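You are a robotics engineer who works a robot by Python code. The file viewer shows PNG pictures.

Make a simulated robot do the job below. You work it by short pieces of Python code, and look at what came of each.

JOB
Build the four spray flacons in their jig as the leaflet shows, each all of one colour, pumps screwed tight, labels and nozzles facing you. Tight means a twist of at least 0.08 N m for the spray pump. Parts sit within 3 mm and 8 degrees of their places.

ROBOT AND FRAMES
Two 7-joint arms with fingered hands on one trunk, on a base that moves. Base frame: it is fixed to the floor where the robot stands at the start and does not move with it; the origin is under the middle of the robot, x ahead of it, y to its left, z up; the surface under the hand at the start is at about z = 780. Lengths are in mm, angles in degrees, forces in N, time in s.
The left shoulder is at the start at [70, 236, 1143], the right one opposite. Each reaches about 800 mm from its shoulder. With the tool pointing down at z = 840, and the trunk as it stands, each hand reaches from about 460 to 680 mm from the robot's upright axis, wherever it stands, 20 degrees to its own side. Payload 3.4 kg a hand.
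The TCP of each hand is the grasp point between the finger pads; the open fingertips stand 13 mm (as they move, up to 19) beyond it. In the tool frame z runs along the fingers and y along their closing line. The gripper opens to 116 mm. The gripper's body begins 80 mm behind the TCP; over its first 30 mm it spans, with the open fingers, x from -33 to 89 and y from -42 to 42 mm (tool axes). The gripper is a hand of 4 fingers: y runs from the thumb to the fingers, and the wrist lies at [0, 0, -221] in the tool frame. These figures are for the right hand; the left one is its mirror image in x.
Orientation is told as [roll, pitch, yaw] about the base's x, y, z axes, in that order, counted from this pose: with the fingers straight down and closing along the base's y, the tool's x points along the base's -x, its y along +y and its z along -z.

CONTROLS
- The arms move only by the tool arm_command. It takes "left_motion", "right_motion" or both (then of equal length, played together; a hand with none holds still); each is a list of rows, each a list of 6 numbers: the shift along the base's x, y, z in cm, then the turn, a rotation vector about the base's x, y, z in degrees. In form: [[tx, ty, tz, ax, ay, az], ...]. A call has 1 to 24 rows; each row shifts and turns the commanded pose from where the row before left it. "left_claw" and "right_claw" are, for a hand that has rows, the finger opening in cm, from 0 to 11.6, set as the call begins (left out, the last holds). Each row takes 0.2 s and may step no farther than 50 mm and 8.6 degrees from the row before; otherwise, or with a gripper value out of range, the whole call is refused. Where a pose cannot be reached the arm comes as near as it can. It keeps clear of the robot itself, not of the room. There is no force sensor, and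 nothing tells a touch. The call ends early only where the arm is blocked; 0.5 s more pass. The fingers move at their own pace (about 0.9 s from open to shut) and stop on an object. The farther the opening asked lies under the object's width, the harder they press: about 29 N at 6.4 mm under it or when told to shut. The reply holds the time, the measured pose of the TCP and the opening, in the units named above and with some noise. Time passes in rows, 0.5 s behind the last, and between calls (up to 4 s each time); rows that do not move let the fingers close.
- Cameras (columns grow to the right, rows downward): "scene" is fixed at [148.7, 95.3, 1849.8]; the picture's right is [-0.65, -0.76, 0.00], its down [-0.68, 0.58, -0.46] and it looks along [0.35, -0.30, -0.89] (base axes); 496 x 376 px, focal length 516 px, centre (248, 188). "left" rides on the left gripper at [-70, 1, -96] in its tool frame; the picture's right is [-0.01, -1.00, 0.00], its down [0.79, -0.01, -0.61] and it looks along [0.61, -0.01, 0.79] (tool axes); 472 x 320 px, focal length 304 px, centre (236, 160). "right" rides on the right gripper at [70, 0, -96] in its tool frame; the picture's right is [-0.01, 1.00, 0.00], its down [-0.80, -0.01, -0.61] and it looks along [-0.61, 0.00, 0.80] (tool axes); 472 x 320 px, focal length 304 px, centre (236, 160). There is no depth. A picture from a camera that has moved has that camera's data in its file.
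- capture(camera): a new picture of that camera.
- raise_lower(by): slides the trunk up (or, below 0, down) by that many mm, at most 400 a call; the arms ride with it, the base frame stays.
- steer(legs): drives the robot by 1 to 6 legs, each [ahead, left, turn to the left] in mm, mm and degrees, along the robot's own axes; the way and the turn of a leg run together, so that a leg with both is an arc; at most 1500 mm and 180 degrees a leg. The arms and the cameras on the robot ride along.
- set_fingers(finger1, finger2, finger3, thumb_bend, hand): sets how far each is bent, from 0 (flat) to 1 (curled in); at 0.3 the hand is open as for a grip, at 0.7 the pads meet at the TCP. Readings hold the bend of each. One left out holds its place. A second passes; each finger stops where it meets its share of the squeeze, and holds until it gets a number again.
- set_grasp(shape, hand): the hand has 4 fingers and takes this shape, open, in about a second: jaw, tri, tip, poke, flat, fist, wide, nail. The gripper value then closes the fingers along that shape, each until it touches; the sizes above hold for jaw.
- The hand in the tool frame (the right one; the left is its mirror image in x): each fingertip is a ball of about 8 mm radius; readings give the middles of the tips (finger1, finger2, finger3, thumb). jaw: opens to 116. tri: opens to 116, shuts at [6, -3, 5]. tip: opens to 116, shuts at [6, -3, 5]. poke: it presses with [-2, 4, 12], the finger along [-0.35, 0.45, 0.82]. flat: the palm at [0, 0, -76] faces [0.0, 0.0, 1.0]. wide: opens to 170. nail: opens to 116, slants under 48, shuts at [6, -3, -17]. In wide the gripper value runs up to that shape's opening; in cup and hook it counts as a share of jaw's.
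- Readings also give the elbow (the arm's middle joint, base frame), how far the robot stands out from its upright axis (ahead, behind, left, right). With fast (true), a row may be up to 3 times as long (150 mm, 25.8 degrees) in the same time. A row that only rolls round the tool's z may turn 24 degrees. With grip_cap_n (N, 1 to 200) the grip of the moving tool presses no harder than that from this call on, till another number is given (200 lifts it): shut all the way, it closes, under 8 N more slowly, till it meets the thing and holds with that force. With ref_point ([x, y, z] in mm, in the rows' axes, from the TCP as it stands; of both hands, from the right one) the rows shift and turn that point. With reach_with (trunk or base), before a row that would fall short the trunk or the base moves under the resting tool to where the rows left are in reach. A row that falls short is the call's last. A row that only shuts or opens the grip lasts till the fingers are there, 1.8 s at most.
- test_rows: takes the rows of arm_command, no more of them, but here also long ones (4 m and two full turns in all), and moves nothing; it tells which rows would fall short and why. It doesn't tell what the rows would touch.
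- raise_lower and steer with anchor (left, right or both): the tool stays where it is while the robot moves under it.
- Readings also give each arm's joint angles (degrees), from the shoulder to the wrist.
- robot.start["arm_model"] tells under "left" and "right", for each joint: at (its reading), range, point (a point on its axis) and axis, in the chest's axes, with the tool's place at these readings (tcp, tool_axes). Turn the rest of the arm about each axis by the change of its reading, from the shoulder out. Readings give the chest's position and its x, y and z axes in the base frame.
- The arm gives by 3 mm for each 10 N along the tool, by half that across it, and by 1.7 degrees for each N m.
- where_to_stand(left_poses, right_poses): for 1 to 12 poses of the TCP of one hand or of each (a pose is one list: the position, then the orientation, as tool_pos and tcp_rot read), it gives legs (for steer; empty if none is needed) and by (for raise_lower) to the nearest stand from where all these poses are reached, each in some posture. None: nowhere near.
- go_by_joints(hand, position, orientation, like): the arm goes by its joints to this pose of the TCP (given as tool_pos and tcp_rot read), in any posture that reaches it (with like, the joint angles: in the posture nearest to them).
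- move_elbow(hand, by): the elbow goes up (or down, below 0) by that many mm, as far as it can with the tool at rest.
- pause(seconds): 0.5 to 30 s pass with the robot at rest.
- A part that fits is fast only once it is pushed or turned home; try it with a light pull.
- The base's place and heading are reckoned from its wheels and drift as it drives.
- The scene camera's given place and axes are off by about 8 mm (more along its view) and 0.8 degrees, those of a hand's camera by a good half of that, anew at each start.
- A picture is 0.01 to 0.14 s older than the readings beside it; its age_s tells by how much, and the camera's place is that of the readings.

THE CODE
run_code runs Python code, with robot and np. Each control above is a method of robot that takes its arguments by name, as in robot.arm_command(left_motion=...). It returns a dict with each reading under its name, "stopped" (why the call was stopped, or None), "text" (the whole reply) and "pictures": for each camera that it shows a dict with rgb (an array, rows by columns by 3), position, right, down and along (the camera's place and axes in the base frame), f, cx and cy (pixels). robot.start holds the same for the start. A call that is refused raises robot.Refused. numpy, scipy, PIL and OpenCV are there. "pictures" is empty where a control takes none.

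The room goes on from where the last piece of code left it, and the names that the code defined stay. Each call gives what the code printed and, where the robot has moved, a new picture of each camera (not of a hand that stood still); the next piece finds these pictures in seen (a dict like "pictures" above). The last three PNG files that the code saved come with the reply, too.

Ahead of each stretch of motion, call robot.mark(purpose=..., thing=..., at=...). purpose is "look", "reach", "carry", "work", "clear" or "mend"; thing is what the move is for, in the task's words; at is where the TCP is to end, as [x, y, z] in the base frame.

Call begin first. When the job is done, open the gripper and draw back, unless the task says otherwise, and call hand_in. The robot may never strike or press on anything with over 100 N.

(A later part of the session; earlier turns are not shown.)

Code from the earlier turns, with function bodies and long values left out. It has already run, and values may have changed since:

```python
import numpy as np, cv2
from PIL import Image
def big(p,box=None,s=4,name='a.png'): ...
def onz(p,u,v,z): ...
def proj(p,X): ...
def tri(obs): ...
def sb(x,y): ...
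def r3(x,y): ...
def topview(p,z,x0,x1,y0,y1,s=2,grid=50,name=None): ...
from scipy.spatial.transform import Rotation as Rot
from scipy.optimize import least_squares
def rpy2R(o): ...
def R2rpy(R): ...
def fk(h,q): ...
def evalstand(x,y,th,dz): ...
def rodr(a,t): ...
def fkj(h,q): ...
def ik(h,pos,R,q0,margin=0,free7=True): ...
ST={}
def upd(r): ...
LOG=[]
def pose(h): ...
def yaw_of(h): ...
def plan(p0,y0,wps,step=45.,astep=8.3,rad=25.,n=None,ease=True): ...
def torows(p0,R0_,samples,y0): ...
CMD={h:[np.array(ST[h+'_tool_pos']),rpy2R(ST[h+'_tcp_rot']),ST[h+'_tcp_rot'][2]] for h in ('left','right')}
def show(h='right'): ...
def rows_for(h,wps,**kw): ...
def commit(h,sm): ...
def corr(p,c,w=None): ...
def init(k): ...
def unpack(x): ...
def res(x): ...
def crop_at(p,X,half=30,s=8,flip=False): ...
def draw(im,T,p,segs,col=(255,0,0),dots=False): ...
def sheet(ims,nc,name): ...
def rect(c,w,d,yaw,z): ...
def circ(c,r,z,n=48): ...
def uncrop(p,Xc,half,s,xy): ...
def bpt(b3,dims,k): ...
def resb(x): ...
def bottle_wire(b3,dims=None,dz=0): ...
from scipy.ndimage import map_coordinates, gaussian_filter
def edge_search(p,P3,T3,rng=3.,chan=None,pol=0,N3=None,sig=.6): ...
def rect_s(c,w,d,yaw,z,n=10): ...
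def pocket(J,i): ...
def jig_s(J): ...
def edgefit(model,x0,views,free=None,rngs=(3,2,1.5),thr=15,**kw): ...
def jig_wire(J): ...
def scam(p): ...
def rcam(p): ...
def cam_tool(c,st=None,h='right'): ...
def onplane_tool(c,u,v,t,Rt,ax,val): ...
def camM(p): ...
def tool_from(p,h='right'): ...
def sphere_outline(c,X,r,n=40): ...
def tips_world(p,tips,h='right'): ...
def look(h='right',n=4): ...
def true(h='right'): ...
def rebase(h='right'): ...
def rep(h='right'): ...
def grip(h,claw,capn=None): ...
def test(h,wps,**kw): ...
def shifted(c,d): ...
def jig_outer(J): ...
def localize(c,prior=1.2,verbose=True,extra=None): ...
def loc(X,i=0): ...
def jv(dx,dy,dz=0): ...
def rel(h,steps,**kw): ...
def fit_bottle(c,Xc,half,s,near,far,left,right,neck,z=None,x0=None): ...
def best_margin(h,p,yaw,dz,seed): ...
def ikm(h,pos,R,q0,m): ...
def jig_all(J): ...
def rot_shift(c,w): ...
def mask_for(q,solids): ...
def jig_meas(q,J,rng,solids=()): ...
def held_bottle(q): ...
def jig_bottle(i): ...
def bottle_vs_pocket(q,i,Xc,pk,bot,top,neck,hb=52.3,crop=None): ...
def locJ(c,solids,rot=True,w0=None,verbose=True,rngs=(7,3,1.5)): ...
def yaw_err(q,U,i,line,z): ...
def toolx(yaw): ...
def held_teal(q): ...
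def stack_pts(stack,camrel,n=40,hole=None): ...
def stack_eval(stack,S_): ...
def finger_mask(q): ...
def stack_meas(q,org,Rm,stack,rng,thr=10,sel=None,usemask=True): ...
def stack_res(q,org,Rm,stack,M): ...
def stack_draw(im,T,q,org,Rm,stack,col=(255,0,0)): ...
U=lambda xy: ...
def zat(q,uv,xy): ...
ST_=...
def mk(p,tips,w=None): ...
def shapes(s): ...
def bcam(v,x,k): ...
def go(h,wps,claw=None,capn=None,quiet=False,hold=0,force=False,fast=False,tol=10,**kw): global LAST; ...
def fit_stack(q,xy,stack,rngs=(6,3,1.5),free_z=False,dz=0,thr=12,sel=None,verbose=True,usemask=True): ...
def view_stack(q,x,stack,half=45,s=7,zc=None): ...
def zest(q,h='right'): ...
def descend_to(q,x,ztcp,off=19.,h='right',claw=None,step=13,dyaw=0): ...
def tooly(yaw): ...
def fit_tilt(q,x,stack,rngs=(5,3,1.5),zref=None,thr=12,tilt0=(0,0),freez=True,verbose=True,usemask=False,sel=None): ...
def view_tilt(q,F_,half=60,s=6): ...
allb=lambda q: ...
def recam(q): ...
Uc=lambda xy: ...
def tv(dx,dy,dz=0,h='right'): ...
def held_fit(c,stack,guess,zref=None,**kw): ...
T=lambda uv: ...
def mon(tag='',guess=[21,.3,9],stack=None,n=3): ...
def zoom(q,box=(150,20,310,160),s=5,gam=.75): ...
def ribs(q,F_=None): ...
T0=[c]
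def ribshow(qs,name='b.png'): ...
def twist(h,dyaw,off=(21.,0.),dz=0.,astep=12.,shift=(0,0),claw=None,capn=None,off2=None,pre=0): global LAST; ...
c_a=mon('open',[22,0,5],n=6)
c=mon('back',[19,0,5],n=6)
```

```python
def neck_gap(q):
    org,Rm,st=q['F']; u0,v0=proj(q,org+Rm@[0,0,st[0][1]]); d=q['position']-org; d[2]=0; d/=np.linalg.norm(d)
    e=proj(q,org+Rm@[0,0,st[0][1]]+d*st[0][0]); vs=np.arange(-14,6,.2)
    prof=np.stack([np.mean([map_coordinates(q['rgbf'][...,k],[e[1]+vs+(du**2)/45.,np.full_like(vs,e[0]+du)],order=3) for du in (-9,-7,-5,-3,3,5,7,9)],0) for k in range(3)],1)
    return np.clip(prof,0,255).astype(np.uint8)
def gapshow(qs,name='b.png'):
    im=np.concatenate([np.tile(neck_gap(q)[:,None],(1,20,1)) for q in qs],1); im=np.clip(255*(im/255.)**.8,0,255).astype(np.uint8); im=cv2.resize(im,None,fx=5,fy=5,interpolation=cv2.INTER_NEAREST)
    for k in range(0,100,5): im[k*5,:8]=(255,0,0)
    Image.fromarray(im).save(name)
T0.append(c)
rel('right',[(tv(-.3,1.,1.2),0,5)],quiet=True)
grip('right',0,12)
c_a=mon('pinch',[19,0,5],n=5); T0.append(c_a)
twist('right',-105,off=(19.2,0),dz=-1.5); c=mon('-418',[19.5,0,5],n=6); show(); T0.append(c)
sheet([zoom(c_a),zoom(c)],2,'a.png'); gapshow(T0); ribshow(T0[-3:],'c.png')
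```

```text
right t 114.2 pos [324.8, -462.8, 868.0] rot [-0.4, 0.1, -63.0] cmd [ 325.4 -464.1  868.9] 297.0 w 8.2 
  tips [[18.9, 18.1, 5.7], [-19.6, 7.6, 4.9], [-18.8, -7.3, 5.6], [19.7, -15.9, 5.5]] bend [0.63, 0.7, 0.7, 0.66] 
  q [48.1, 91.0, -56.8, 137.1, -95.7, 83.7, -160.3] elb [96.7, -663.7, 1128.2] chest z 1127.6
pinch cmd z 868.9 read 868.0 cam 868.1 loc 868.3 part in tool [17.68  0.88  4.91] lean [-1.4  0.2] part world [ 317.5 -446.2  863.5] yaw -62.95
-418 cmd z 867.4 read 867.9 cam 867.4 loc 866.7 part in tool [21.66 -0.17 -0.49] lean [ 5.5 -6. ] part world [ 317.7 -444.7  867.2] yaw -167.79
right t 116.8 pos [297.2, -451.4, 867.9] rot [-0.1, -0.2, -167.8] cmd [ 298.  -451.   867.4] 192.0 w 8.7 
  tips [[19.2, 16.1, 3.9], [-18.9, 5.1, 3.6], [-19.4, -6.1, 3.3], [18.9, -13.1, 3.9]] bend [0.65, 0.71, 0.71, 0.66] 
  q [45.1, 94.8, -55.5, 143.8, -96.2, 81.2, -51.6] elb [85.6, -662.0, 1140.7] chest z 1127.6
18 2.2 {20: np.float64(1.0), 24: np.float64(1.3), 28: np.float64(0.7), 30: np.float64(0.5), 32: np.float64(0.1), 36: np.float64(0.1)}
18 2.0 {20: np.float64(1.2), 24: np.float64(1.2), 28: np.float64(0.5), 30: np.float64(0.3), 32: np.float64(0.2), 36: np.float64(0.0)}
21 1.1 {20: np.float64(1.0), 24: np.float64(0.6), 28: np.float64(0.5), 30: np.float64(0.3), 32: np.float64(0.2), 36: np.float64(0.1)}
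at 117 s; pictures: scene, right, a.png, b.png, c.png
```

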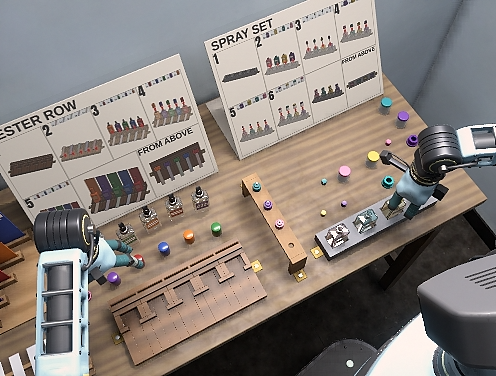

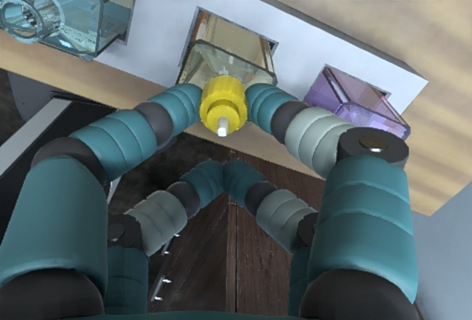

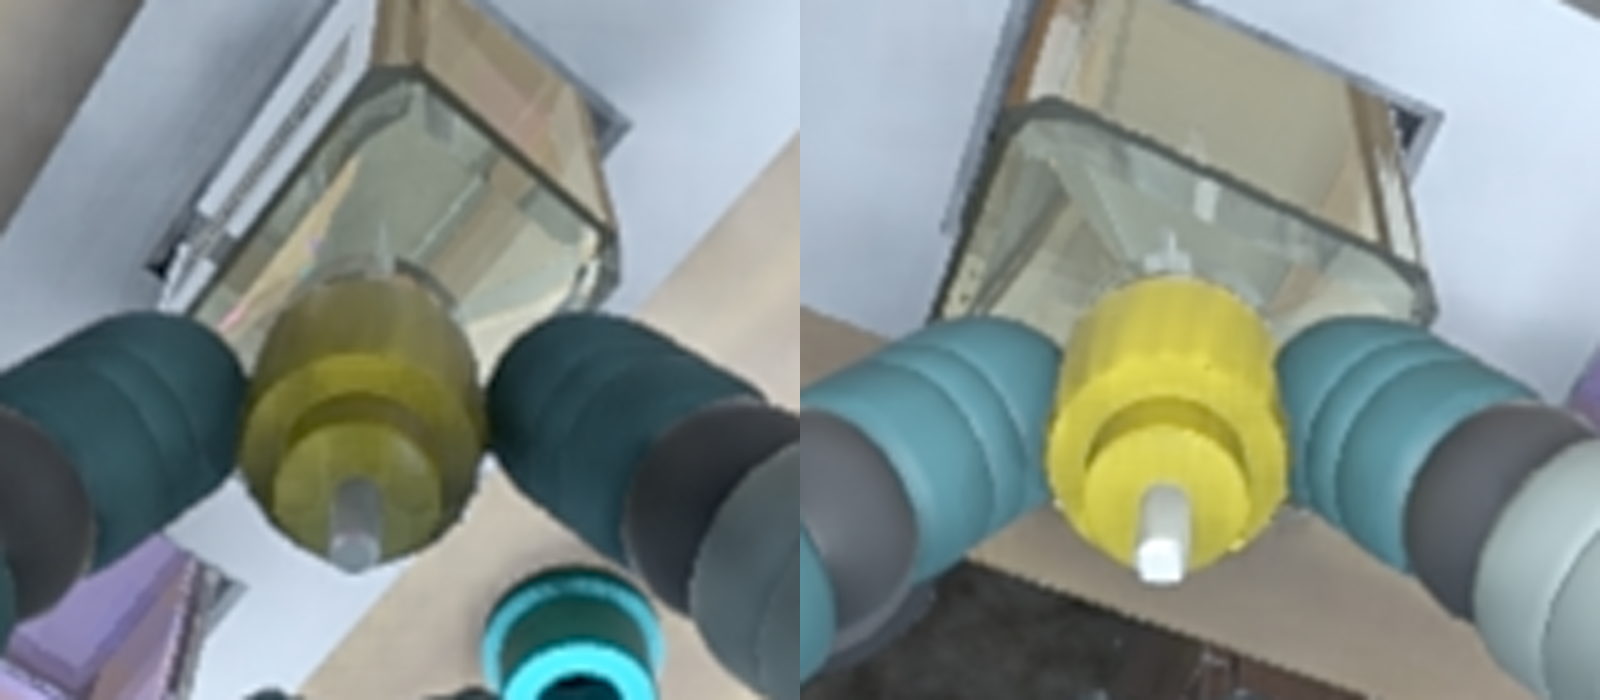

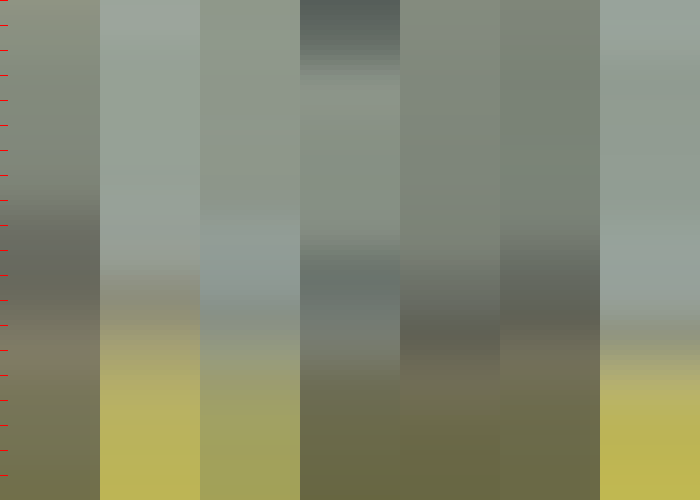

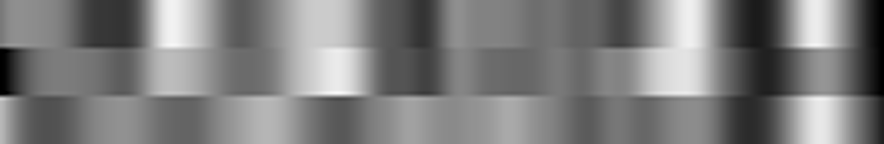

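```python
def edge_score(q,F_):
    org,Rm,st=F_; S_=stack_pts(st,Rm.T@(q['position']-org)); P,T,N=stack_eval(st,S_)
    uv,n,s_=edge_search(q,org+P@Rm.T,T@Rm.T,.5,sig=.5); return s_
def fit_held(q,stack,guess,zref=None,span=(6,3),zsig=1.0,tsig=2.0,verbose=False,usemask=True):
    """grid start in the picture, then refine; guess is in the tool frame (x,y,z of the height zref)"""
    zr=stack[0][2] if zref is None else zref; st=[(r,a-zr,b-zr) for r,a,b in stack]
    org=q['t']+q['Rt']@np.array(guess,float)
    g=gaussian_filter(q['rgbf']**.5*16,(.8,.8,0)); gy,gx=np.gradient(g,axis=(0,1)); fm=finger_mask(q) if usemask else np.zeros(g.shape[:2])
    S_=stack_pts(st,q['position']-org); P,T,N=stack_eval(st,S_); best=(-1,None)
    for dx in np.arange(-span[0],span[0]+.01,.35):
        for dy in np.arange(-span[1],span[1]+.01,.35):
            o=org+q['Rt']@[dx,dy,0]; uv=proj(q,o+P); t=proj(q,o+P+T*.05)-uv; t/=np.linalg.norm(t,axis=1)[:,None]
            iu=np.clip(np.round(uv[:,0]).astype(int),0,471); iv=np.clip(np.round(uv[:,1]).astype(int),0,319)
            sc=np.minimum(np.linalg.norm(gx[iv,iu]*t[:,1:2]-gy[iv,iu]*t[:,0:1],axis=1),12); sc=np.where(fm[iv,iu]>0,3,sc).mean()
            if sc>best[0]: best=(sc,o)
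    y=np.r_[best[1],0,0]; z0=y[2]; Rm=lambda y:Rot.from_rotvec(np.radians([y[3],y[4],0])).as_matrix()
    for rng in (2,1.5,1):
        M=stack_meas(q,y[:3],Rm(y),st,rng,thr=7,usemask=usemask)
        s=least_squares(lambda y:np.r_[stack_res(q,y[:3],Rm(y),st,M)/.5,(y[2]-z0)/zsig*3,y[3:]/tsig*3],y,loss='cauchy'); y=s.x
    if verbose: print('in tool',np.array2string(q['Rt'].T@(y[:3]-q['t']),precision=2),'lean',np.degrees((q['Rt'].T@Rm(y)[:,2])[:2]).round(1),'world',y[:3],len(M[0]),np.median(np.abs(s.fun)*.5).round(2))
    return y[:3],Rm(y),st
def unwrap(q,F_=None):
    org,Rm,st=F_ or q['F']; r=st[0][0]; a0=np.arctan2(*(q['position']-org)[[1,0]]); a=a0+np.radians(np.arange(-70,70.1,.25)); zs=np.linspace(st[0][1],st[0][2],60)
    P=org+np.stack([r*np.cos(a)[None]+0*zs[:,None],r*np.sin(a)[None]+0*zs[:,None],zs[:,None]+0*a[None]],-1)@Rm.T
    uv=proj(q,P); g=q['rgbf'][...,:2].sum(2); I=map_coordinates(g,[uv[...,1],uv[...,0]],order=3)
    from scipy.ndimage import gaussian_filter1d
    return I/gaussian_filter1d(I,28,axis=1)-1
for q,zt in zip(T0,(7.5,6,5.5,5,4,5,5)):
    q['F']=fit_held(q,ST_['pump'],[20,0,zt],verbose=True)
im=np.vstack([np.clip(128+unwrap(q)*2500,0,255) for q in T0]).astype(np.uint8); big(np.dstack([im]*3),None,2,'b.png')
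sheet([view_tilt(q,q['F'],45,5) for q in T0[-3:]],3,'a.png')
```

```text
in tool [21.37 -0.02  6.31] lean [-0.7  1.4] world [ 317.6 -446.5  864.9] 144 0.25
in tool [22.15  0.02  4.76] lean [ 0.1 -0.1] world [ 316.2 -445.4  866. ] 154 0.14
in tool [22.56 -0.17  5.28] lean [-1.4  0.2] world [ 316.2 -445.4  863. ] 151 0.25
in tool [22.87 -0.61  4.88] lean [-0.6  0.7] world [ 316.7 -445.   863.2] 131 0.24
in tool [18.21  1.28  3.28] lean [-1.3 -0.5] world [ 318.3 -447.1  863. ] 192 0.28
in tool [17.62  0.87  4.97] lean [-1.2  0.3] world [ 317.  -446.2  863.2] 170 0.23
in tool [18.07  1.42  3.55] lean [-2.   0.5] world [ 314.5 -446.9  863.9] 151 0.25
at 117 s; pictures: b.png, a.png
```

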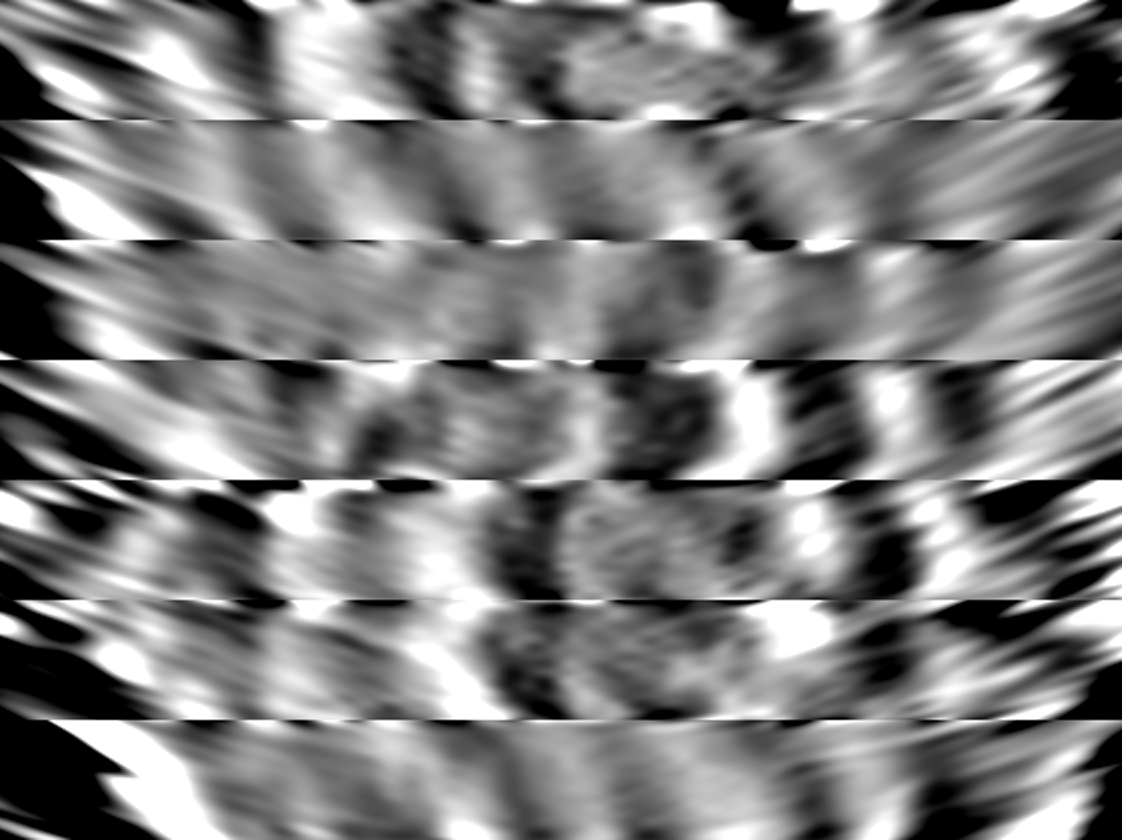

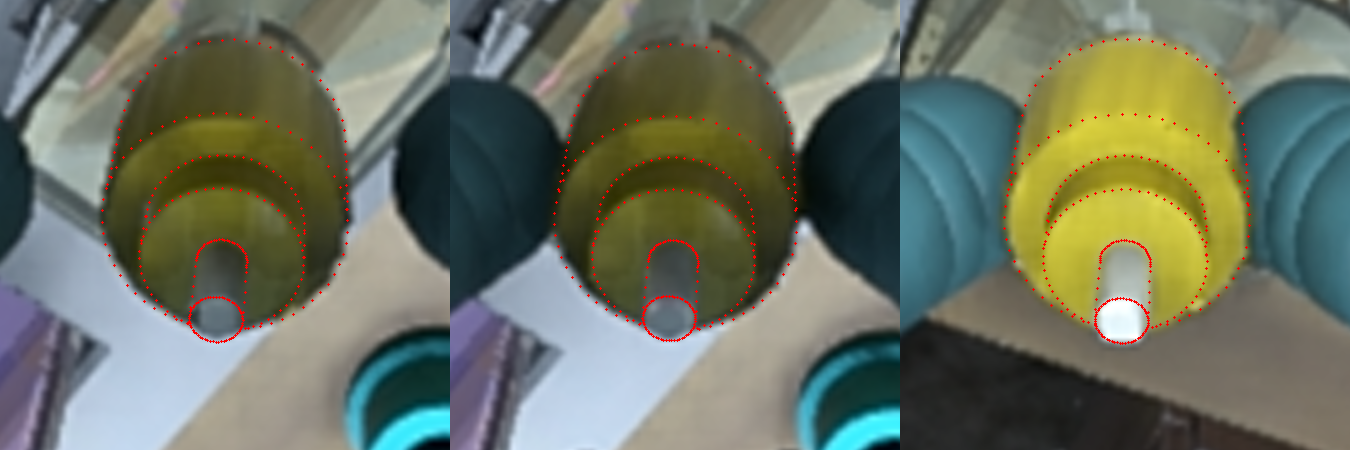

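```python
def rib_shift(qa,qb,lo=-45,hi=45):
    """shift (deg) of the rib pattern in the hand picture from qa to qb"""
    A=unwrap(qa)[12:48].mean(0);B=unwrap(qb)[12:48].mean(0); deg=np.arange(-70,70.1,.25); m=(deg>lo)&(deg<hi)
    sh=np.arange(-40,41); cc=[np.corrcoef(A[m],np.roll(B,-s_)[m])[0,1] for s_ in sh]; k=int(np.argmax(cc)); return sh[k]*.25,round(cc[k],2),round(cc[40],2)
def mon2(tag,guess,n=8):
    q=look(n=n); q['F']=fit_held(q,ST_['pump'],guess); it=q['Rt'].T@(q['F'][0]-q['t']); q['it']=it
    ql=locJ(q,allb,rngs=(4,2.5,1.5),verbose=False); q['ql']=ql
    print(tag,'cmd z %.1f read %.1f cam %.1f loc %.1f'%(CMD['right'][0][2],ST['right_tool_pos'][2],q['t'][2],ql['t'][2]),'in tool',np.array2string(it,precision=2),'lean',np.degrees((q['Rt'].T@q['F'][1][:,2])[:2]).round(1),'world',ql['t']+ql['Rt']@it,'yaw err',round((R2rpy(q['Rt'])[2]-CMD['right'][2]+180)%360-180,2),ST['right_fingertips'][0][1],ST['right_fingertips'][3][1]); return q
def ribimg(qs,name='b.png'):
    im=np.vstack([np.clip(128+unwrap(q)[8:52]*2500,0,255) for q in qs]).astype(np.uint8); big(np.dstack([im]*3),None,2,name)
qa=mon2('a',[18,1.4,4],12)
twist('right',-8,off=(18.3,1.),dz=0,astep=8.3)
qb=mon2('b',[18,1.4,4],12); print(rib_shift(qa,qb)); ribimg([qa,qb]); sheet([zoom(qa),zoom(qb)],2,'a.png')
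```

```text
a cmd z 867.4 read 867.9 cam 867.4 loc 866.8 in tool [17.96  1.41  3.75] lean [-2.1  0.5] world [ 314.4 -447.   863. ] yaw err 0.21 16.1 -13.1
b cmd z 867.4 read 866.0 cam 866.6 loc 866.9 in tool [18.26  1.43  3.02] lean [-2.   0.1] world [ 314.6 -446.1  863.8] yaw err -0.01 16.1 -13.1
(np.float64(0.0), np.float64(0.95), np.float64(0.95))
at 118 s; pictures: scene, right, b.png, a.png
```

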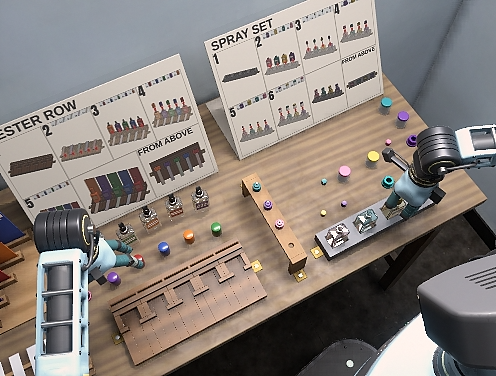

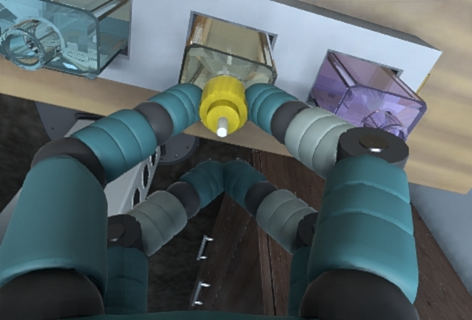

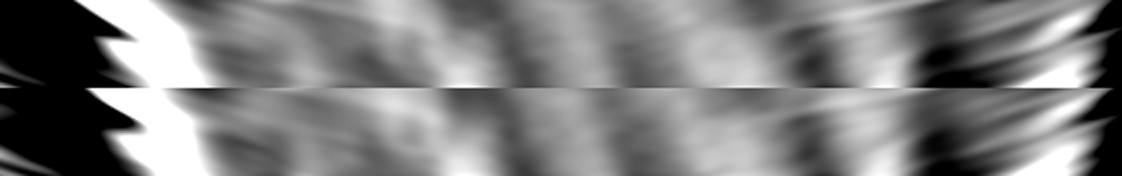

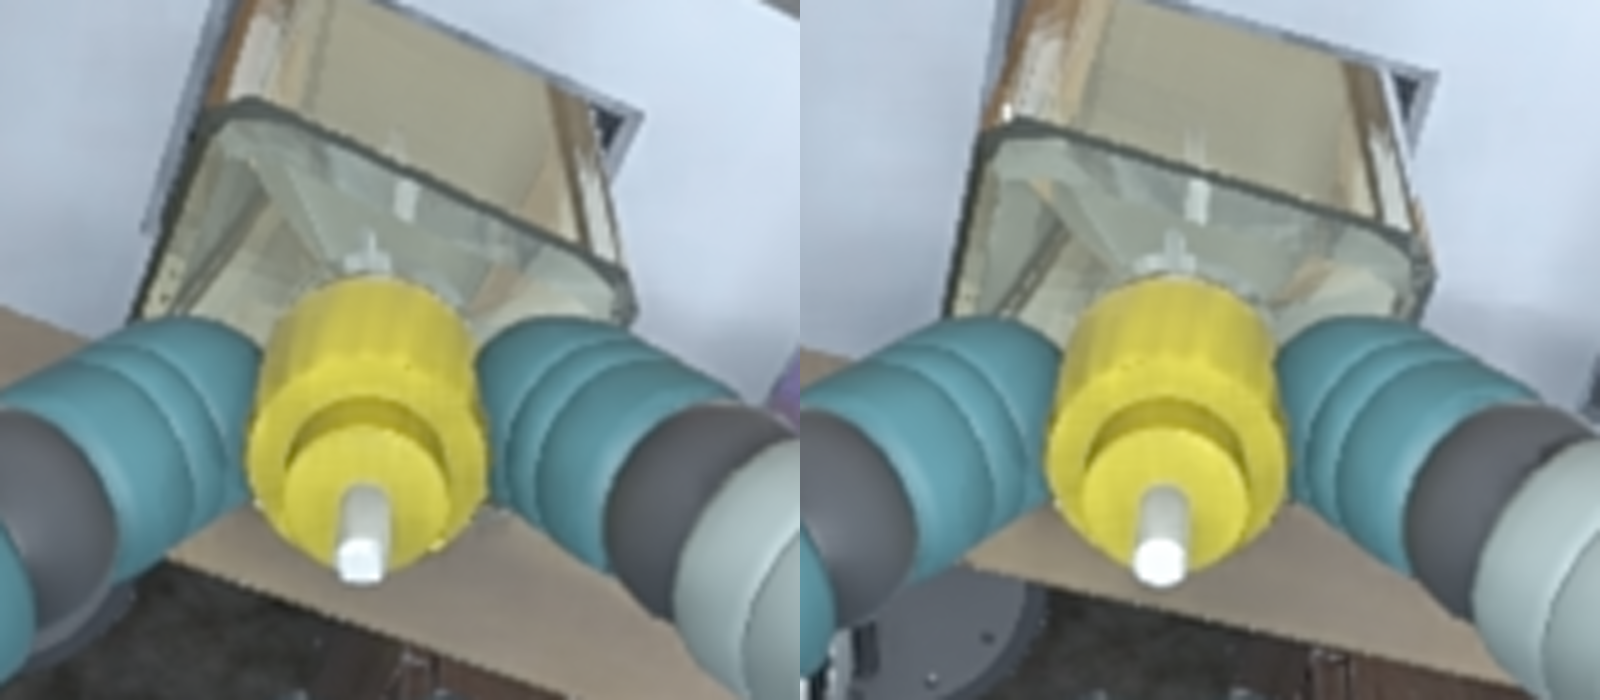

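```python
seq=[qb]; tot=426
while ST['right_joint angles'][6]<120:
    twist('right',-45,off=(18.6,.6),dz=-.45,astep=12); tot+=45
    q=mon2(str(tot),[18,1.2,4],8); rs=rib_shift(seq[-1],q); print('   ribs',rs,'j7',ST['right_joint angles'][6]); seq.append(q)
    if abs(rs[0])>2.5: break
ribimg(seq); sheet([zoom(q,s=3) for q in seq],3,'a.png')
```

```text
471 cmd z 867.0 read 866.6 cam 865.8 loc 866.4 in tool [18.35  1.49  2.54] lean [-1.9  1.5] world [ 313.8 -446.   863.9] yaw err 0.15 16.1 -13.1
   ribs (np.float64(0.5), np.float64(0.43), np.float64(0.42)) j7 5.4
516 cmd z 866.5 read 865.5 cam 866.1 loc 866.1 in tool [18.37  1.7   2.86] lean [-0.9  2. ] world [ 313.8 -445.1  863.3] yaw err 0.09 16.1 -13.1
   ribs (np.float64(1.5), np.float64(0.53), np.float64(0.42)) j7 51.1
561 cmd z 866.0 read 865.8 cam 866.0 loc 865.1 in tool [18.08  1.54  4.02] lean [-0.1  1.8] world [ 314.8 -444.5  861.2] yaw err 0.12 16.1 -13.1
   ribs (np.float64(-0.5), np.float64(0.87), np.float64(0.85)) j7 93.9
606 cmd z 865.6 read 864.5 cam 864.5 loc 865.2 in tool [17.94  1.29  4.01] lean [-0.   0.5] world [ 315.6 -445.4  861.3] yaw err 0.21 16.1 -13.1
   ribs (np.float64(0.75), np.float64(0.84), np.float64(0.82)) j7 135.8
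at 124 s; pictures: scene, right, b.png, a.png
```

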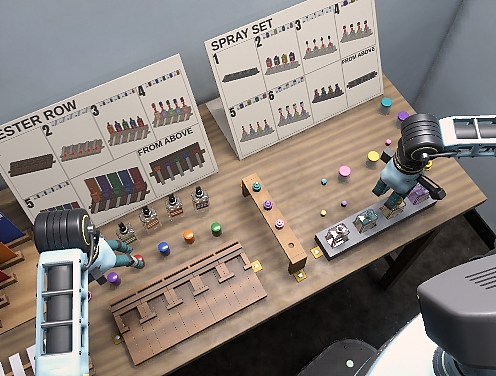

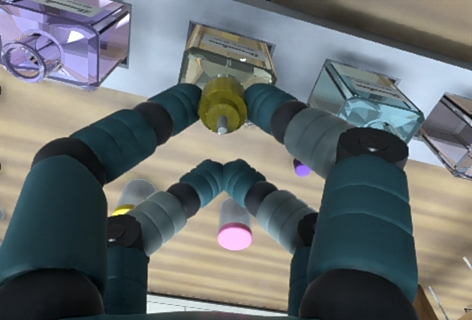

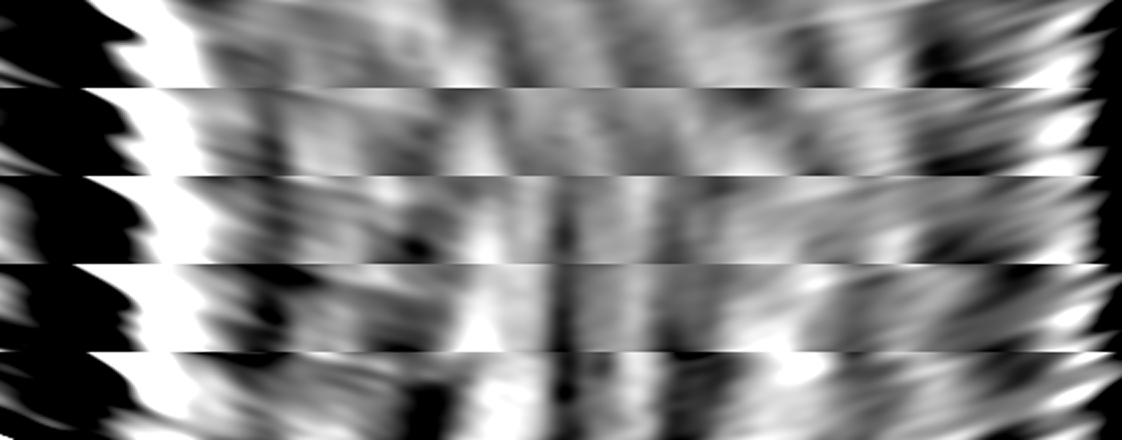

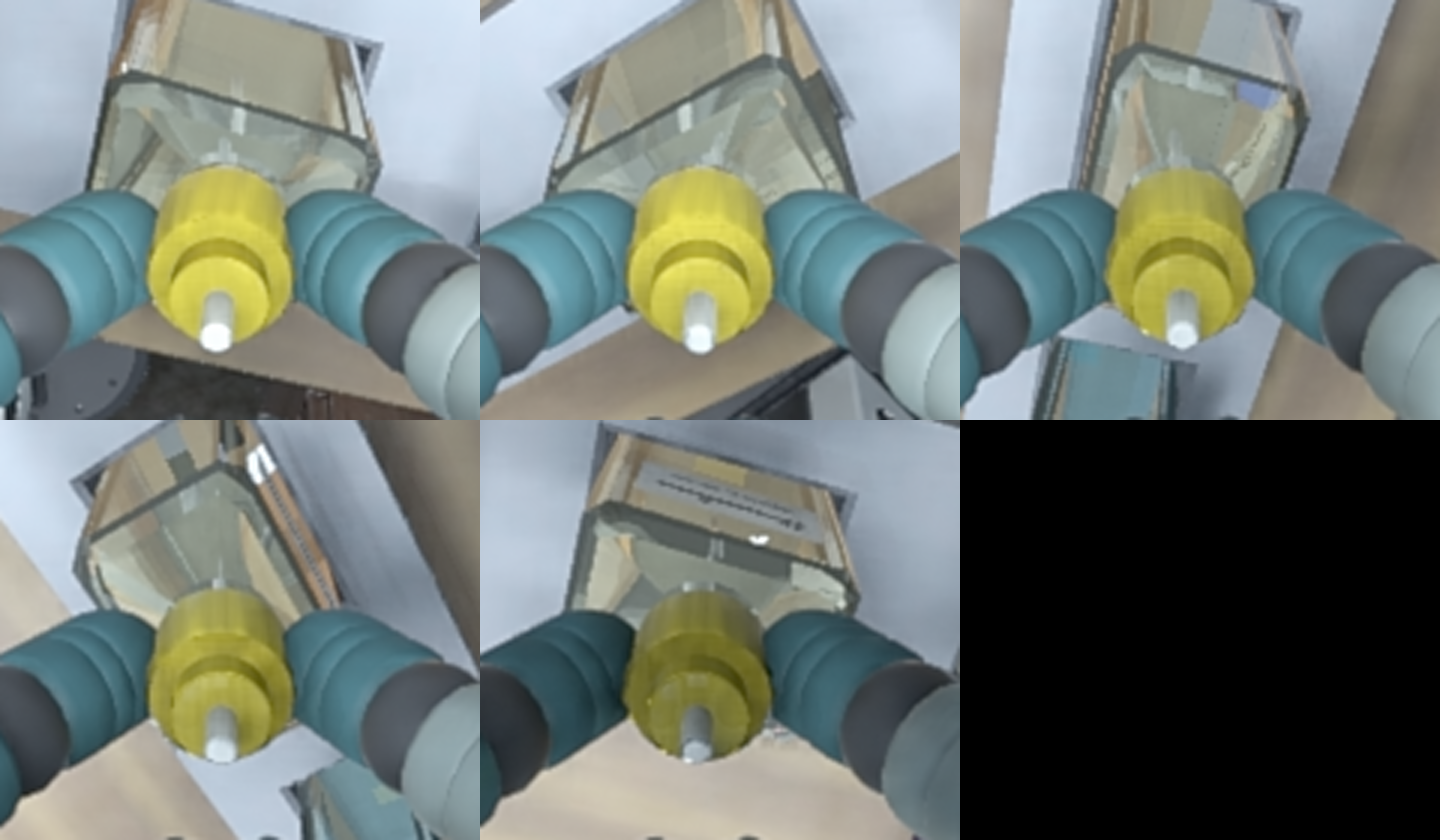

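```python
seq=[seq[-1]]
for d in (8,23):
    twist('right',-d,off=(18.4,.8),dz=-d/100,astep=8.3); tot+=d
    q=mon2(str(tot),[18,1.2,4],12); rs=rib_shift(seq[-1],q); print('   ribs',rs,'j7',ST['right_joint angles'][6]); seq.append(q)
ribimg(seq); sheet([zoom(q,(185,60,265,145),6) for q in seq],3,'a.png')
```

```text
614 cmd z 865.5 read 864.2 cam 863.5 loc 865.2 in tool [17.97  1.31  3.92] lean [0.2 0.6] world [ 315.6 -443.8  861.5] yaw err 0.37 16.1 -13.1
   ribs (np.float64(0.0), np.float64(0.93), np.float64(0.93)) j7 143.2
637 cmd z 865.3 read 864.7 cam 864.1 loc 865.2 in tool [17.93  1.18  3.95] lean [0.1 0.1] world [ 316.  -444.7  861.3] yaw err -0.05 16.1 -13.1
   ribs (np.float64(-1.0), np.float64(0.87), np.float64(0.82)) j7 165.0
at 126 s; pictures: scene, right, b.png, a.png
```

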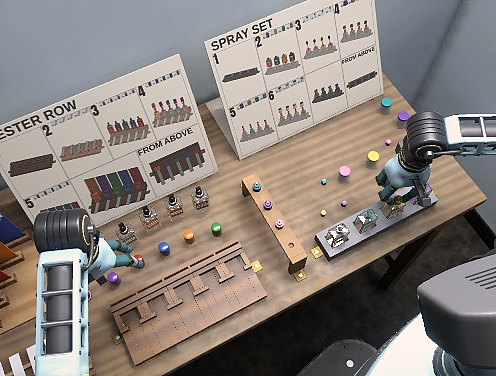

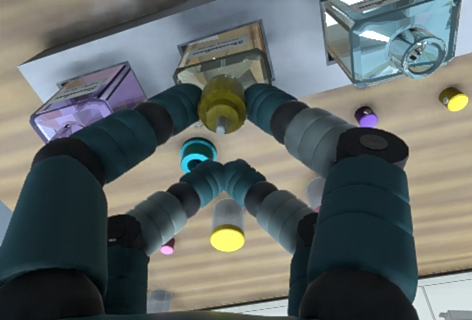

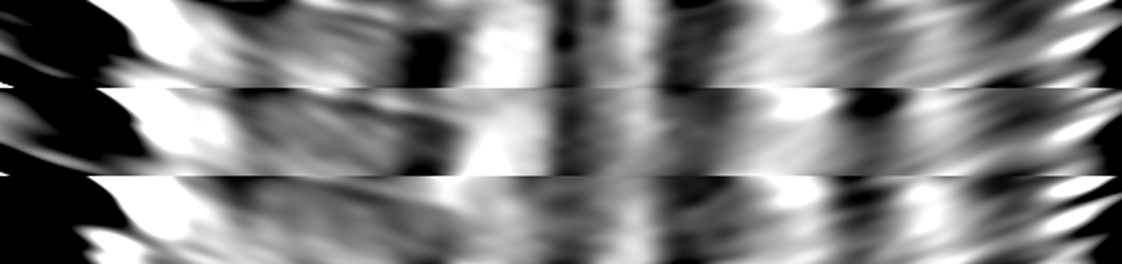

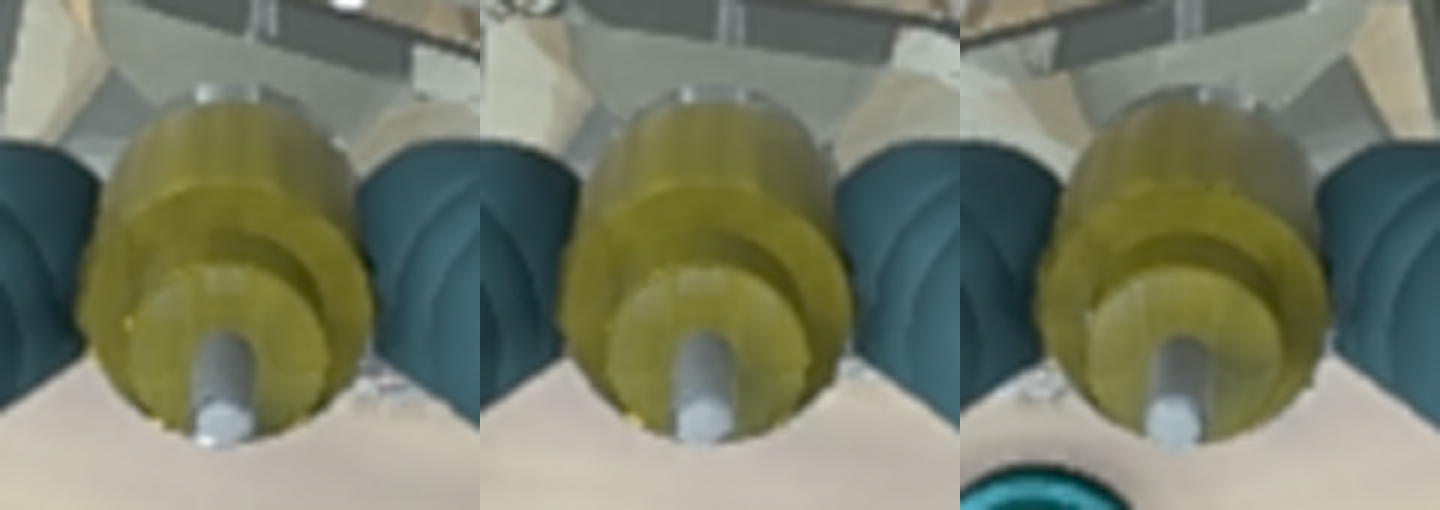

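```python
def regrip(dz=0,back=None,cap_=12,z_guess=4):
    grip_('right',28)
    q=mon2('open',[18.5,1,z_guess-1],4)
    back=back or ST['right_joint angles'][6]+160
    twist('right',back,off=(q['it'][0],q['it'][1]-.3),off2=(19,0),dz=dz,astep=24)
    return mon2('back',[19,0,z_guess],4)
def grip_(h,claw,capn=None):
    a={h+'_motion':[[0.]*6],h+'_claw':claw/10}
    if capn: a['grip_cap_n']=capn
    return upd(robot.arm_command(**a))
q=regrip(dz=1.5); show()
sheet([view_tilt(q,q['F'],60,6)],1,'a.png')
```

```text
open cmd z 865.3 read 864.4 cam 863.7 loc 864.7 in tool [16.25  1.7   2.98] lean [-0.7 -0.1] world [ 317.7 -445.1  861.8] yaw err -0.05 22.6 -23.2
back cmd z 866.8 read 866.5 cam 866.3 loc 866.8 in tool [18.58  0.63  5.4 ] lean [-1.4 -0.3] world [ 317.3 -446.6  861.5] yaw err -0.0 22.3 -22.3
right t 130.4 pos [326.7, -464.5, 866.5] rot [-0.4, 0.1, -61.9] cmd [ 327.7 -464.7  866.8] 298.1 w 28.7 
  tips [[19.2, 22.3, 4.8], [-18.8, 21.7, 5.0], [-18.4, -22.6, 4.4], [18.9, -22.3, 4.7]] bend [0.6, 0.6, 0.6, 0.6] 
  q [34.9, 91.1, -43.9, 136.9, -95.9, 83.3, -161.5] elb [97.2, -661.6, 1130.6] chest z 1127.6
at 130 s; pictures: scene, right, a.png
```

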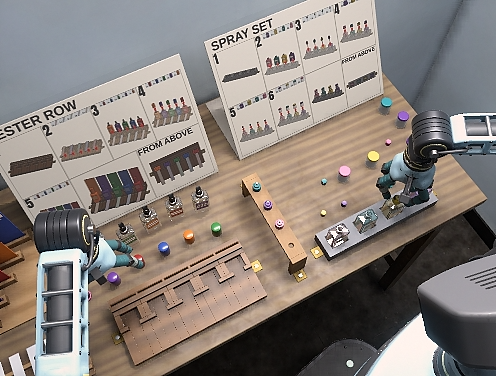

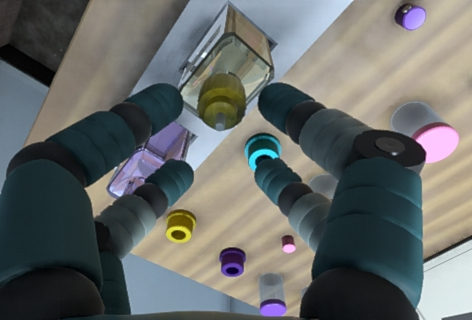

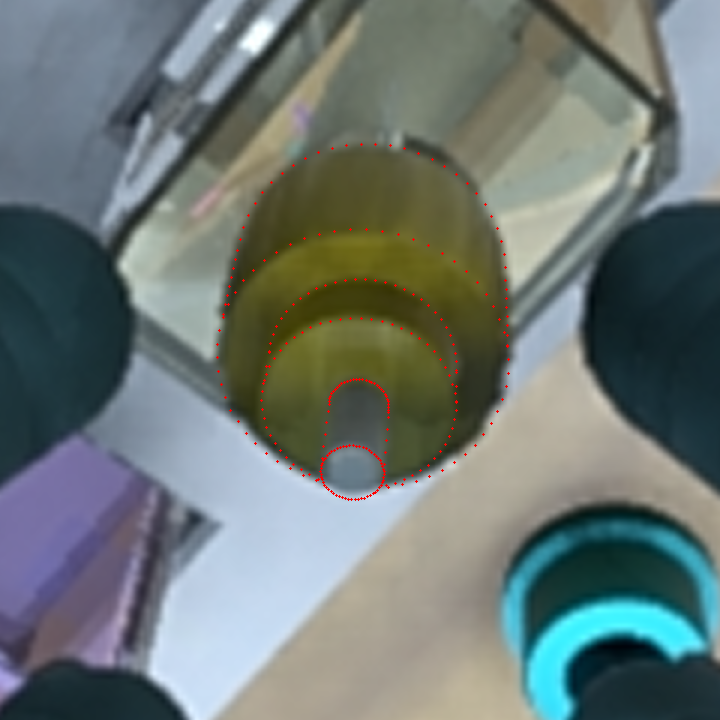

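```python
grip_('right',0,12)
seq=[mon2('pinch',[18.5,.5,5.4],8)]
while ST['right_joint angles'][6]<125:
    twist('right',-44,off=(18.7,.4),dz=-.28,astep=12); tot+=44
    q=mon2(str(tot),[18.5,.7,5],8); rs=rib_shift(seq[-1],q); print('   ribs',rs,'j7',ST['right_joint angles'][6]); seq.append(q)
    if abs(rs[0])>2.5 and rs[1]>rs[2]+.15: break
ribimg(seq); sheet([zoom(q,(165,40,285,145),3) for q in seq],4,'a.png')
```

```text
pinch cmd z 866.8 read 865.2 cam 865.7 loc 866.3 in tool [18.05  0.05  5.43] lean [-1.4 -0.5] world [ 317.4 -446.9  860.9] yaw err -0.03 16.6 -16.8
681 cmd z 866.5 read 865.2 cam 866.2 loc 865.6 in tool [18.    0.45  5.13] lean [-1.   0.5] world [ 317.  -446.9  860.5] yaw err -0.12 14.7 -13.9
   ribs (np.float64(-2.75), np.float64(0.38), np.float64(0.19)) j7 -116.8
at 133 s; pictures: scene, right, b.png, a.png
```

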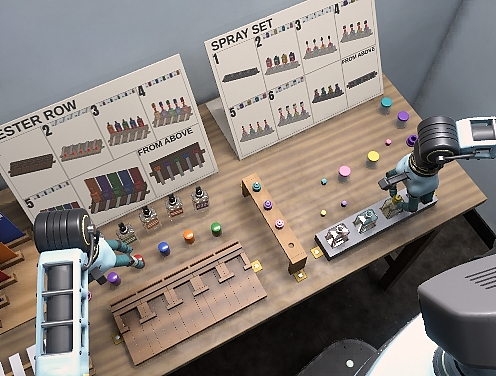

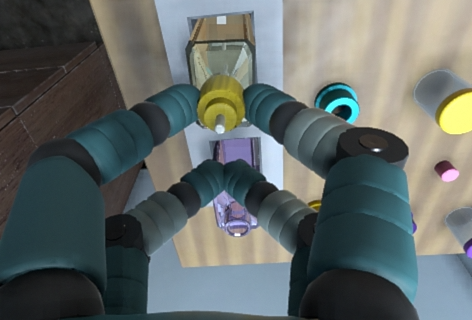

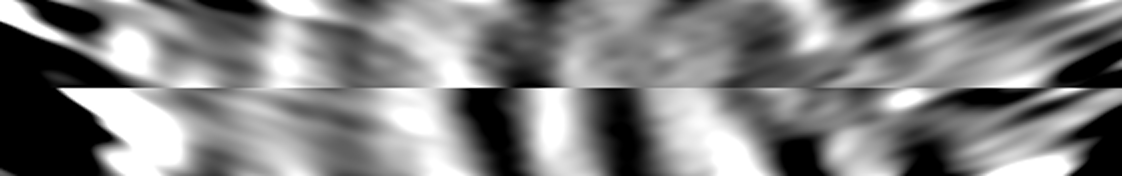

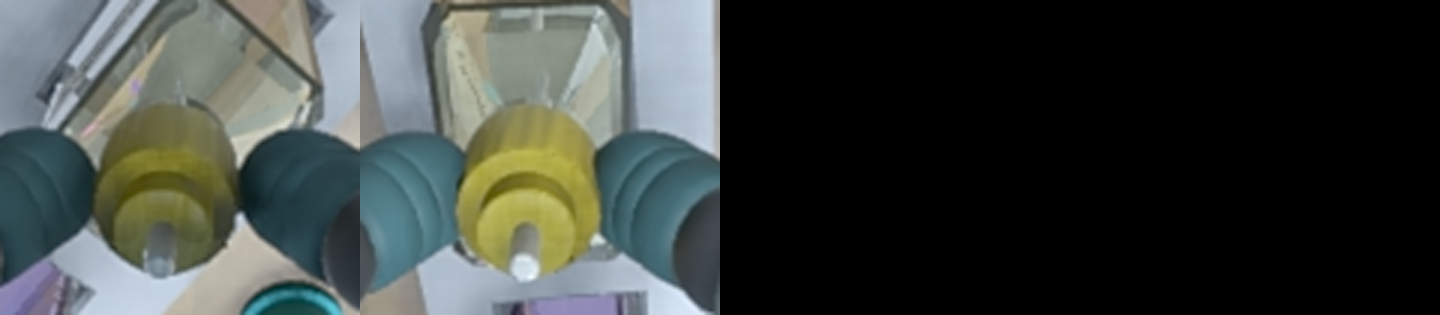

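```python
def probe(qa,off,d=8):
    global tot
    twist('right',-d,off=off,dz=-d/150,astep=8.3); tot+=d
    qb=mon2(str(tot),qa['it'],10); rs=rib_shift(qa,qb); print('   ribs',rs,'j7',ST['right_joint angles'][6]); return qb,rs
qa=seq[-1]; qb,rs=probe(qa,(18.7,.4)); L=[qa,qb]
if abs(rs[0])<2:
    twist('right',-90,off=(18.7,.4),dz=-.55,astep=12); tot+=90
    qa=mon2(str(tot),[18.3,.5,5],10); qb,rs=probe(qa,(18.7,.4)); L+=[qa,qb]
ribimg(L); sheet([zoom(q,(165,40,285,145),3) for q in L],4,'a.png')
```

```text
689 cmd z 866.5 read 865.2 cam 865.7 loc 865.2 in tool [17.86  0.41  4.95] lean [-1.   0.3] world [ 315.8 -452.5  860.3] yaw err -0.06 14.7 -13.9
   ribs (np.float64(0.0), np.float64(0.98), np.float64(0.98)) j7 -108.6
779 cmd z 865.9 read 864.0 cam 863.2 loc 865.0 in tool [18.06  0.45  4.74] lean [-0.4  0. ] world [ 317.1 -445.6  860.1] yaw err -0.04 14.7 -13.9
787 cmd z 865.9 read 864.2 cam 865.5 loc 864.7 in tool [18.15  0.43  4.35] lean [-0.3  0.5] world [ 317.  -446.2  860.3] yaw err -0.07 14.7 -13.9
   ribs (np.float64(-0.25), np.float64(0.85), np.float64(0.84)) j7 -4.5
at 137 s; pictures: scene, right, b.png, a.png
```

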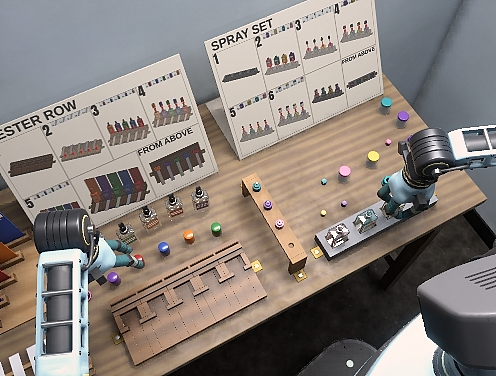

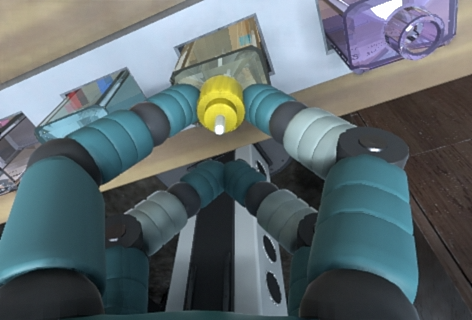

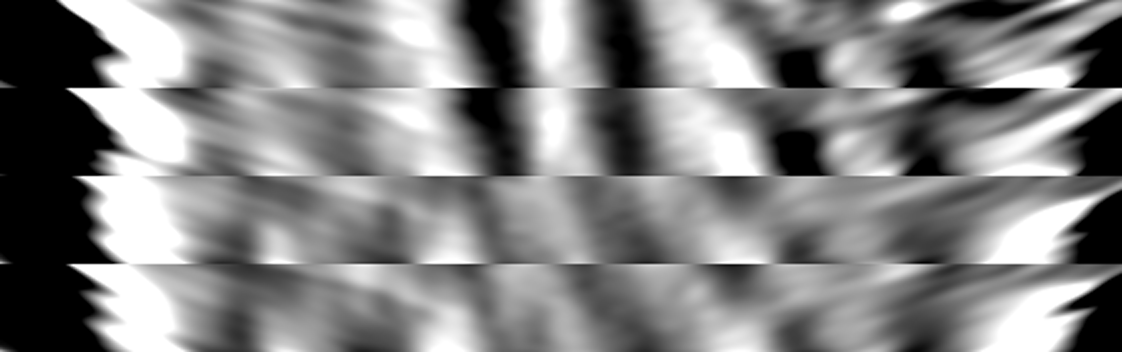

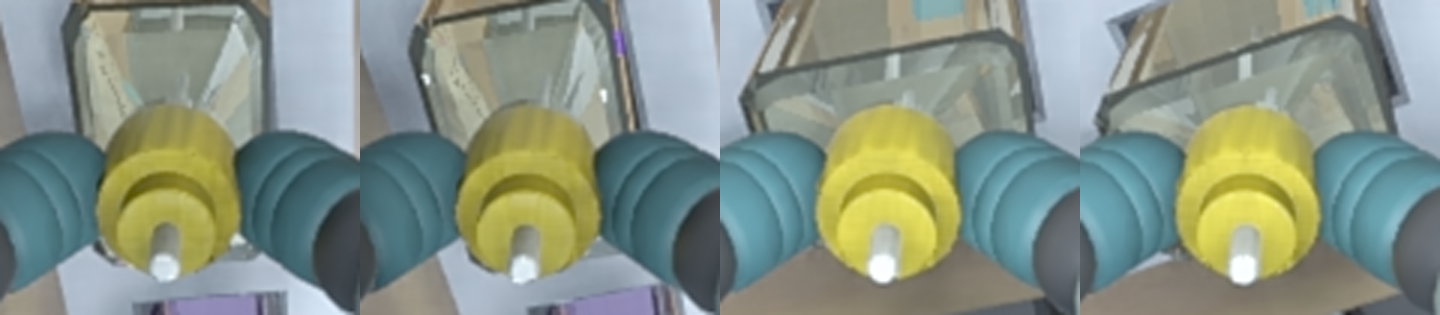

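```python
twist('right',-100,off=(18.7,.4),dz=-.6,astep=12); tot+=100
qa=mon2(str(tot),[18.3,.5,5],10); qb,rs=probe(qa,(18.7,.4)); L=[qa,qb]
if abs(rs[0])<2:
    d=157-ST['right_joint angles'][6]; twist('right',-d,off=(18.7,.4),dz=-.3,astep=12); tot+=d
    qa=mon2(str(tot),[18.3,.5,5],10); qb,rs=probe(qa,(18.7,.4)); L+=[qa,qb]
ribimg(L); sheet([zoom(q,(165,40,285,145),3) for q in L],4,'a.png')
```

```text
887 cmd z 865.3 read 863.9 cam 864.1 loc 863.0 in tool [18.67  0.23  3.66] lean [-0.4 -1. ] world [ 317.5 -445.9  859.4] yaw err -0.13 14.7 -13.9
895 cmd z 865.2 read 863.1 cam 863.4 loc 863.1 in tool [19.63  0.05  3.38] lean [-0.4 -0.7] world [ 317.2 -446.6  859.8] yaw err 0.04 14.7 -14.6
   ribs (np.float64(7.5), np.float64(0.88), np.float64(-0.67)) j7 102.1
at 140 s; pictures: scene, right, b.png, a.png
```

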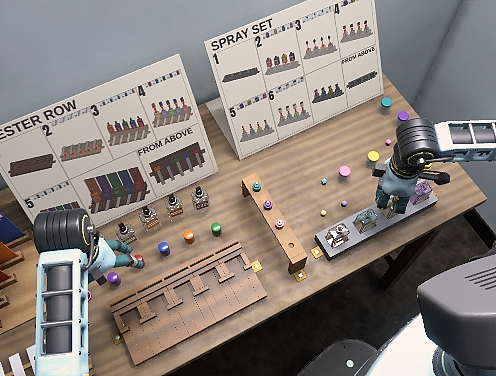

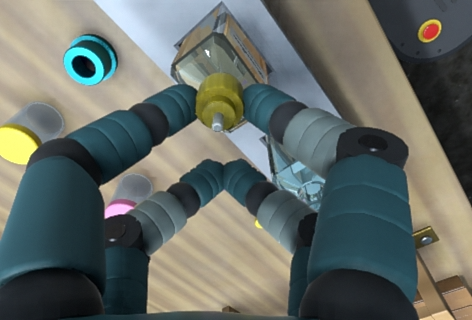

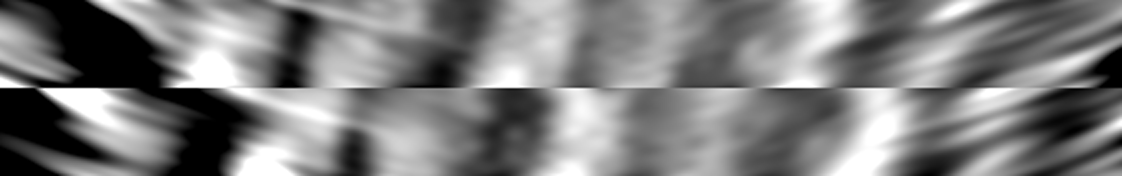

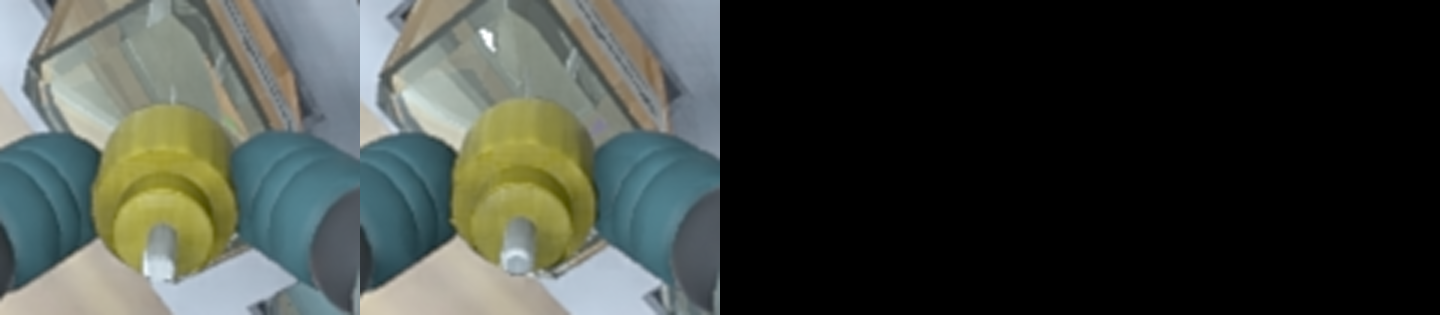

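```python
qa=qb
upd(robot.arm_command(right_motion=[[0.]*6]*2,right_claw=0,grip_cap_n=26)); 
q0=mon2('hard',[19.5,0,3.5],10); print(rib_shift(qa,q0))
q1,rs=probe(q0,(19.3,.2)); q2,rs=probe(q1,(19.3,.2)); L=[qa,q0,q1,q2]; show()
ribimg(L); sheet([zoom(q,(165,40,285,145),3) for q in L],4,'a.png')
```

```text
hard cmd z 865.2 read 863.0 cam 863.3 loc 863.0 in tool [19.95 -0.04  3.52] lean [ 0.  -0.6] world [ 317.  -446.8  859.6] yaw err 0.07 14.7 -15.1
(np.float64(-0.25), np.float64(0.98), np.float64(0.98))
903 cmd z 865.1 read 863.9 cam 863.9 loc 863.2 in tool [19.24  0.06  3.47] lean [-0.5 -0.7] world [ 317.6 -446.3  859.9] yaw err 0.06 14.7 -15.1
   ribs (np.float64(8.5), np.float64(0.93), np.float64(-0.41)) j7 109.4
911 cmd z 865.1 read 863.0 cam 862.4 loc 862.7 in tool [19.16  0.33  3.42] lean [-0.8 -0.4] world [ 317.  -445.9  859.4] yaw err 0.26 14.0 -13.7
   ribs (np.float64(4.0), np.float64(0.92), np.float64(0.35)) j7 116.8
right t 142.6 pos [335.9, -439.9, 863.0] rot [0.1, 0.2, 24.4] cmd [ 336.6 -440.9  865.1] 24.1 w 10.5 
  tips [[19.3, 14.0, 3.1], [-19.0, 5.7, 3.6], [-19.3, -4.6, 2.8], [17.5, -13.7, 3.8]] bend [0.66, 0.72, 0.72, 0.65] 
  q [31.4, 81.8, -39.2, 136.2, -100.3, 90.0, 116.8] elb [120.7, -657.6, 1091.3] chest z 1127.6
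at 143 s; pictures: scene, right, b.png, a.png
```

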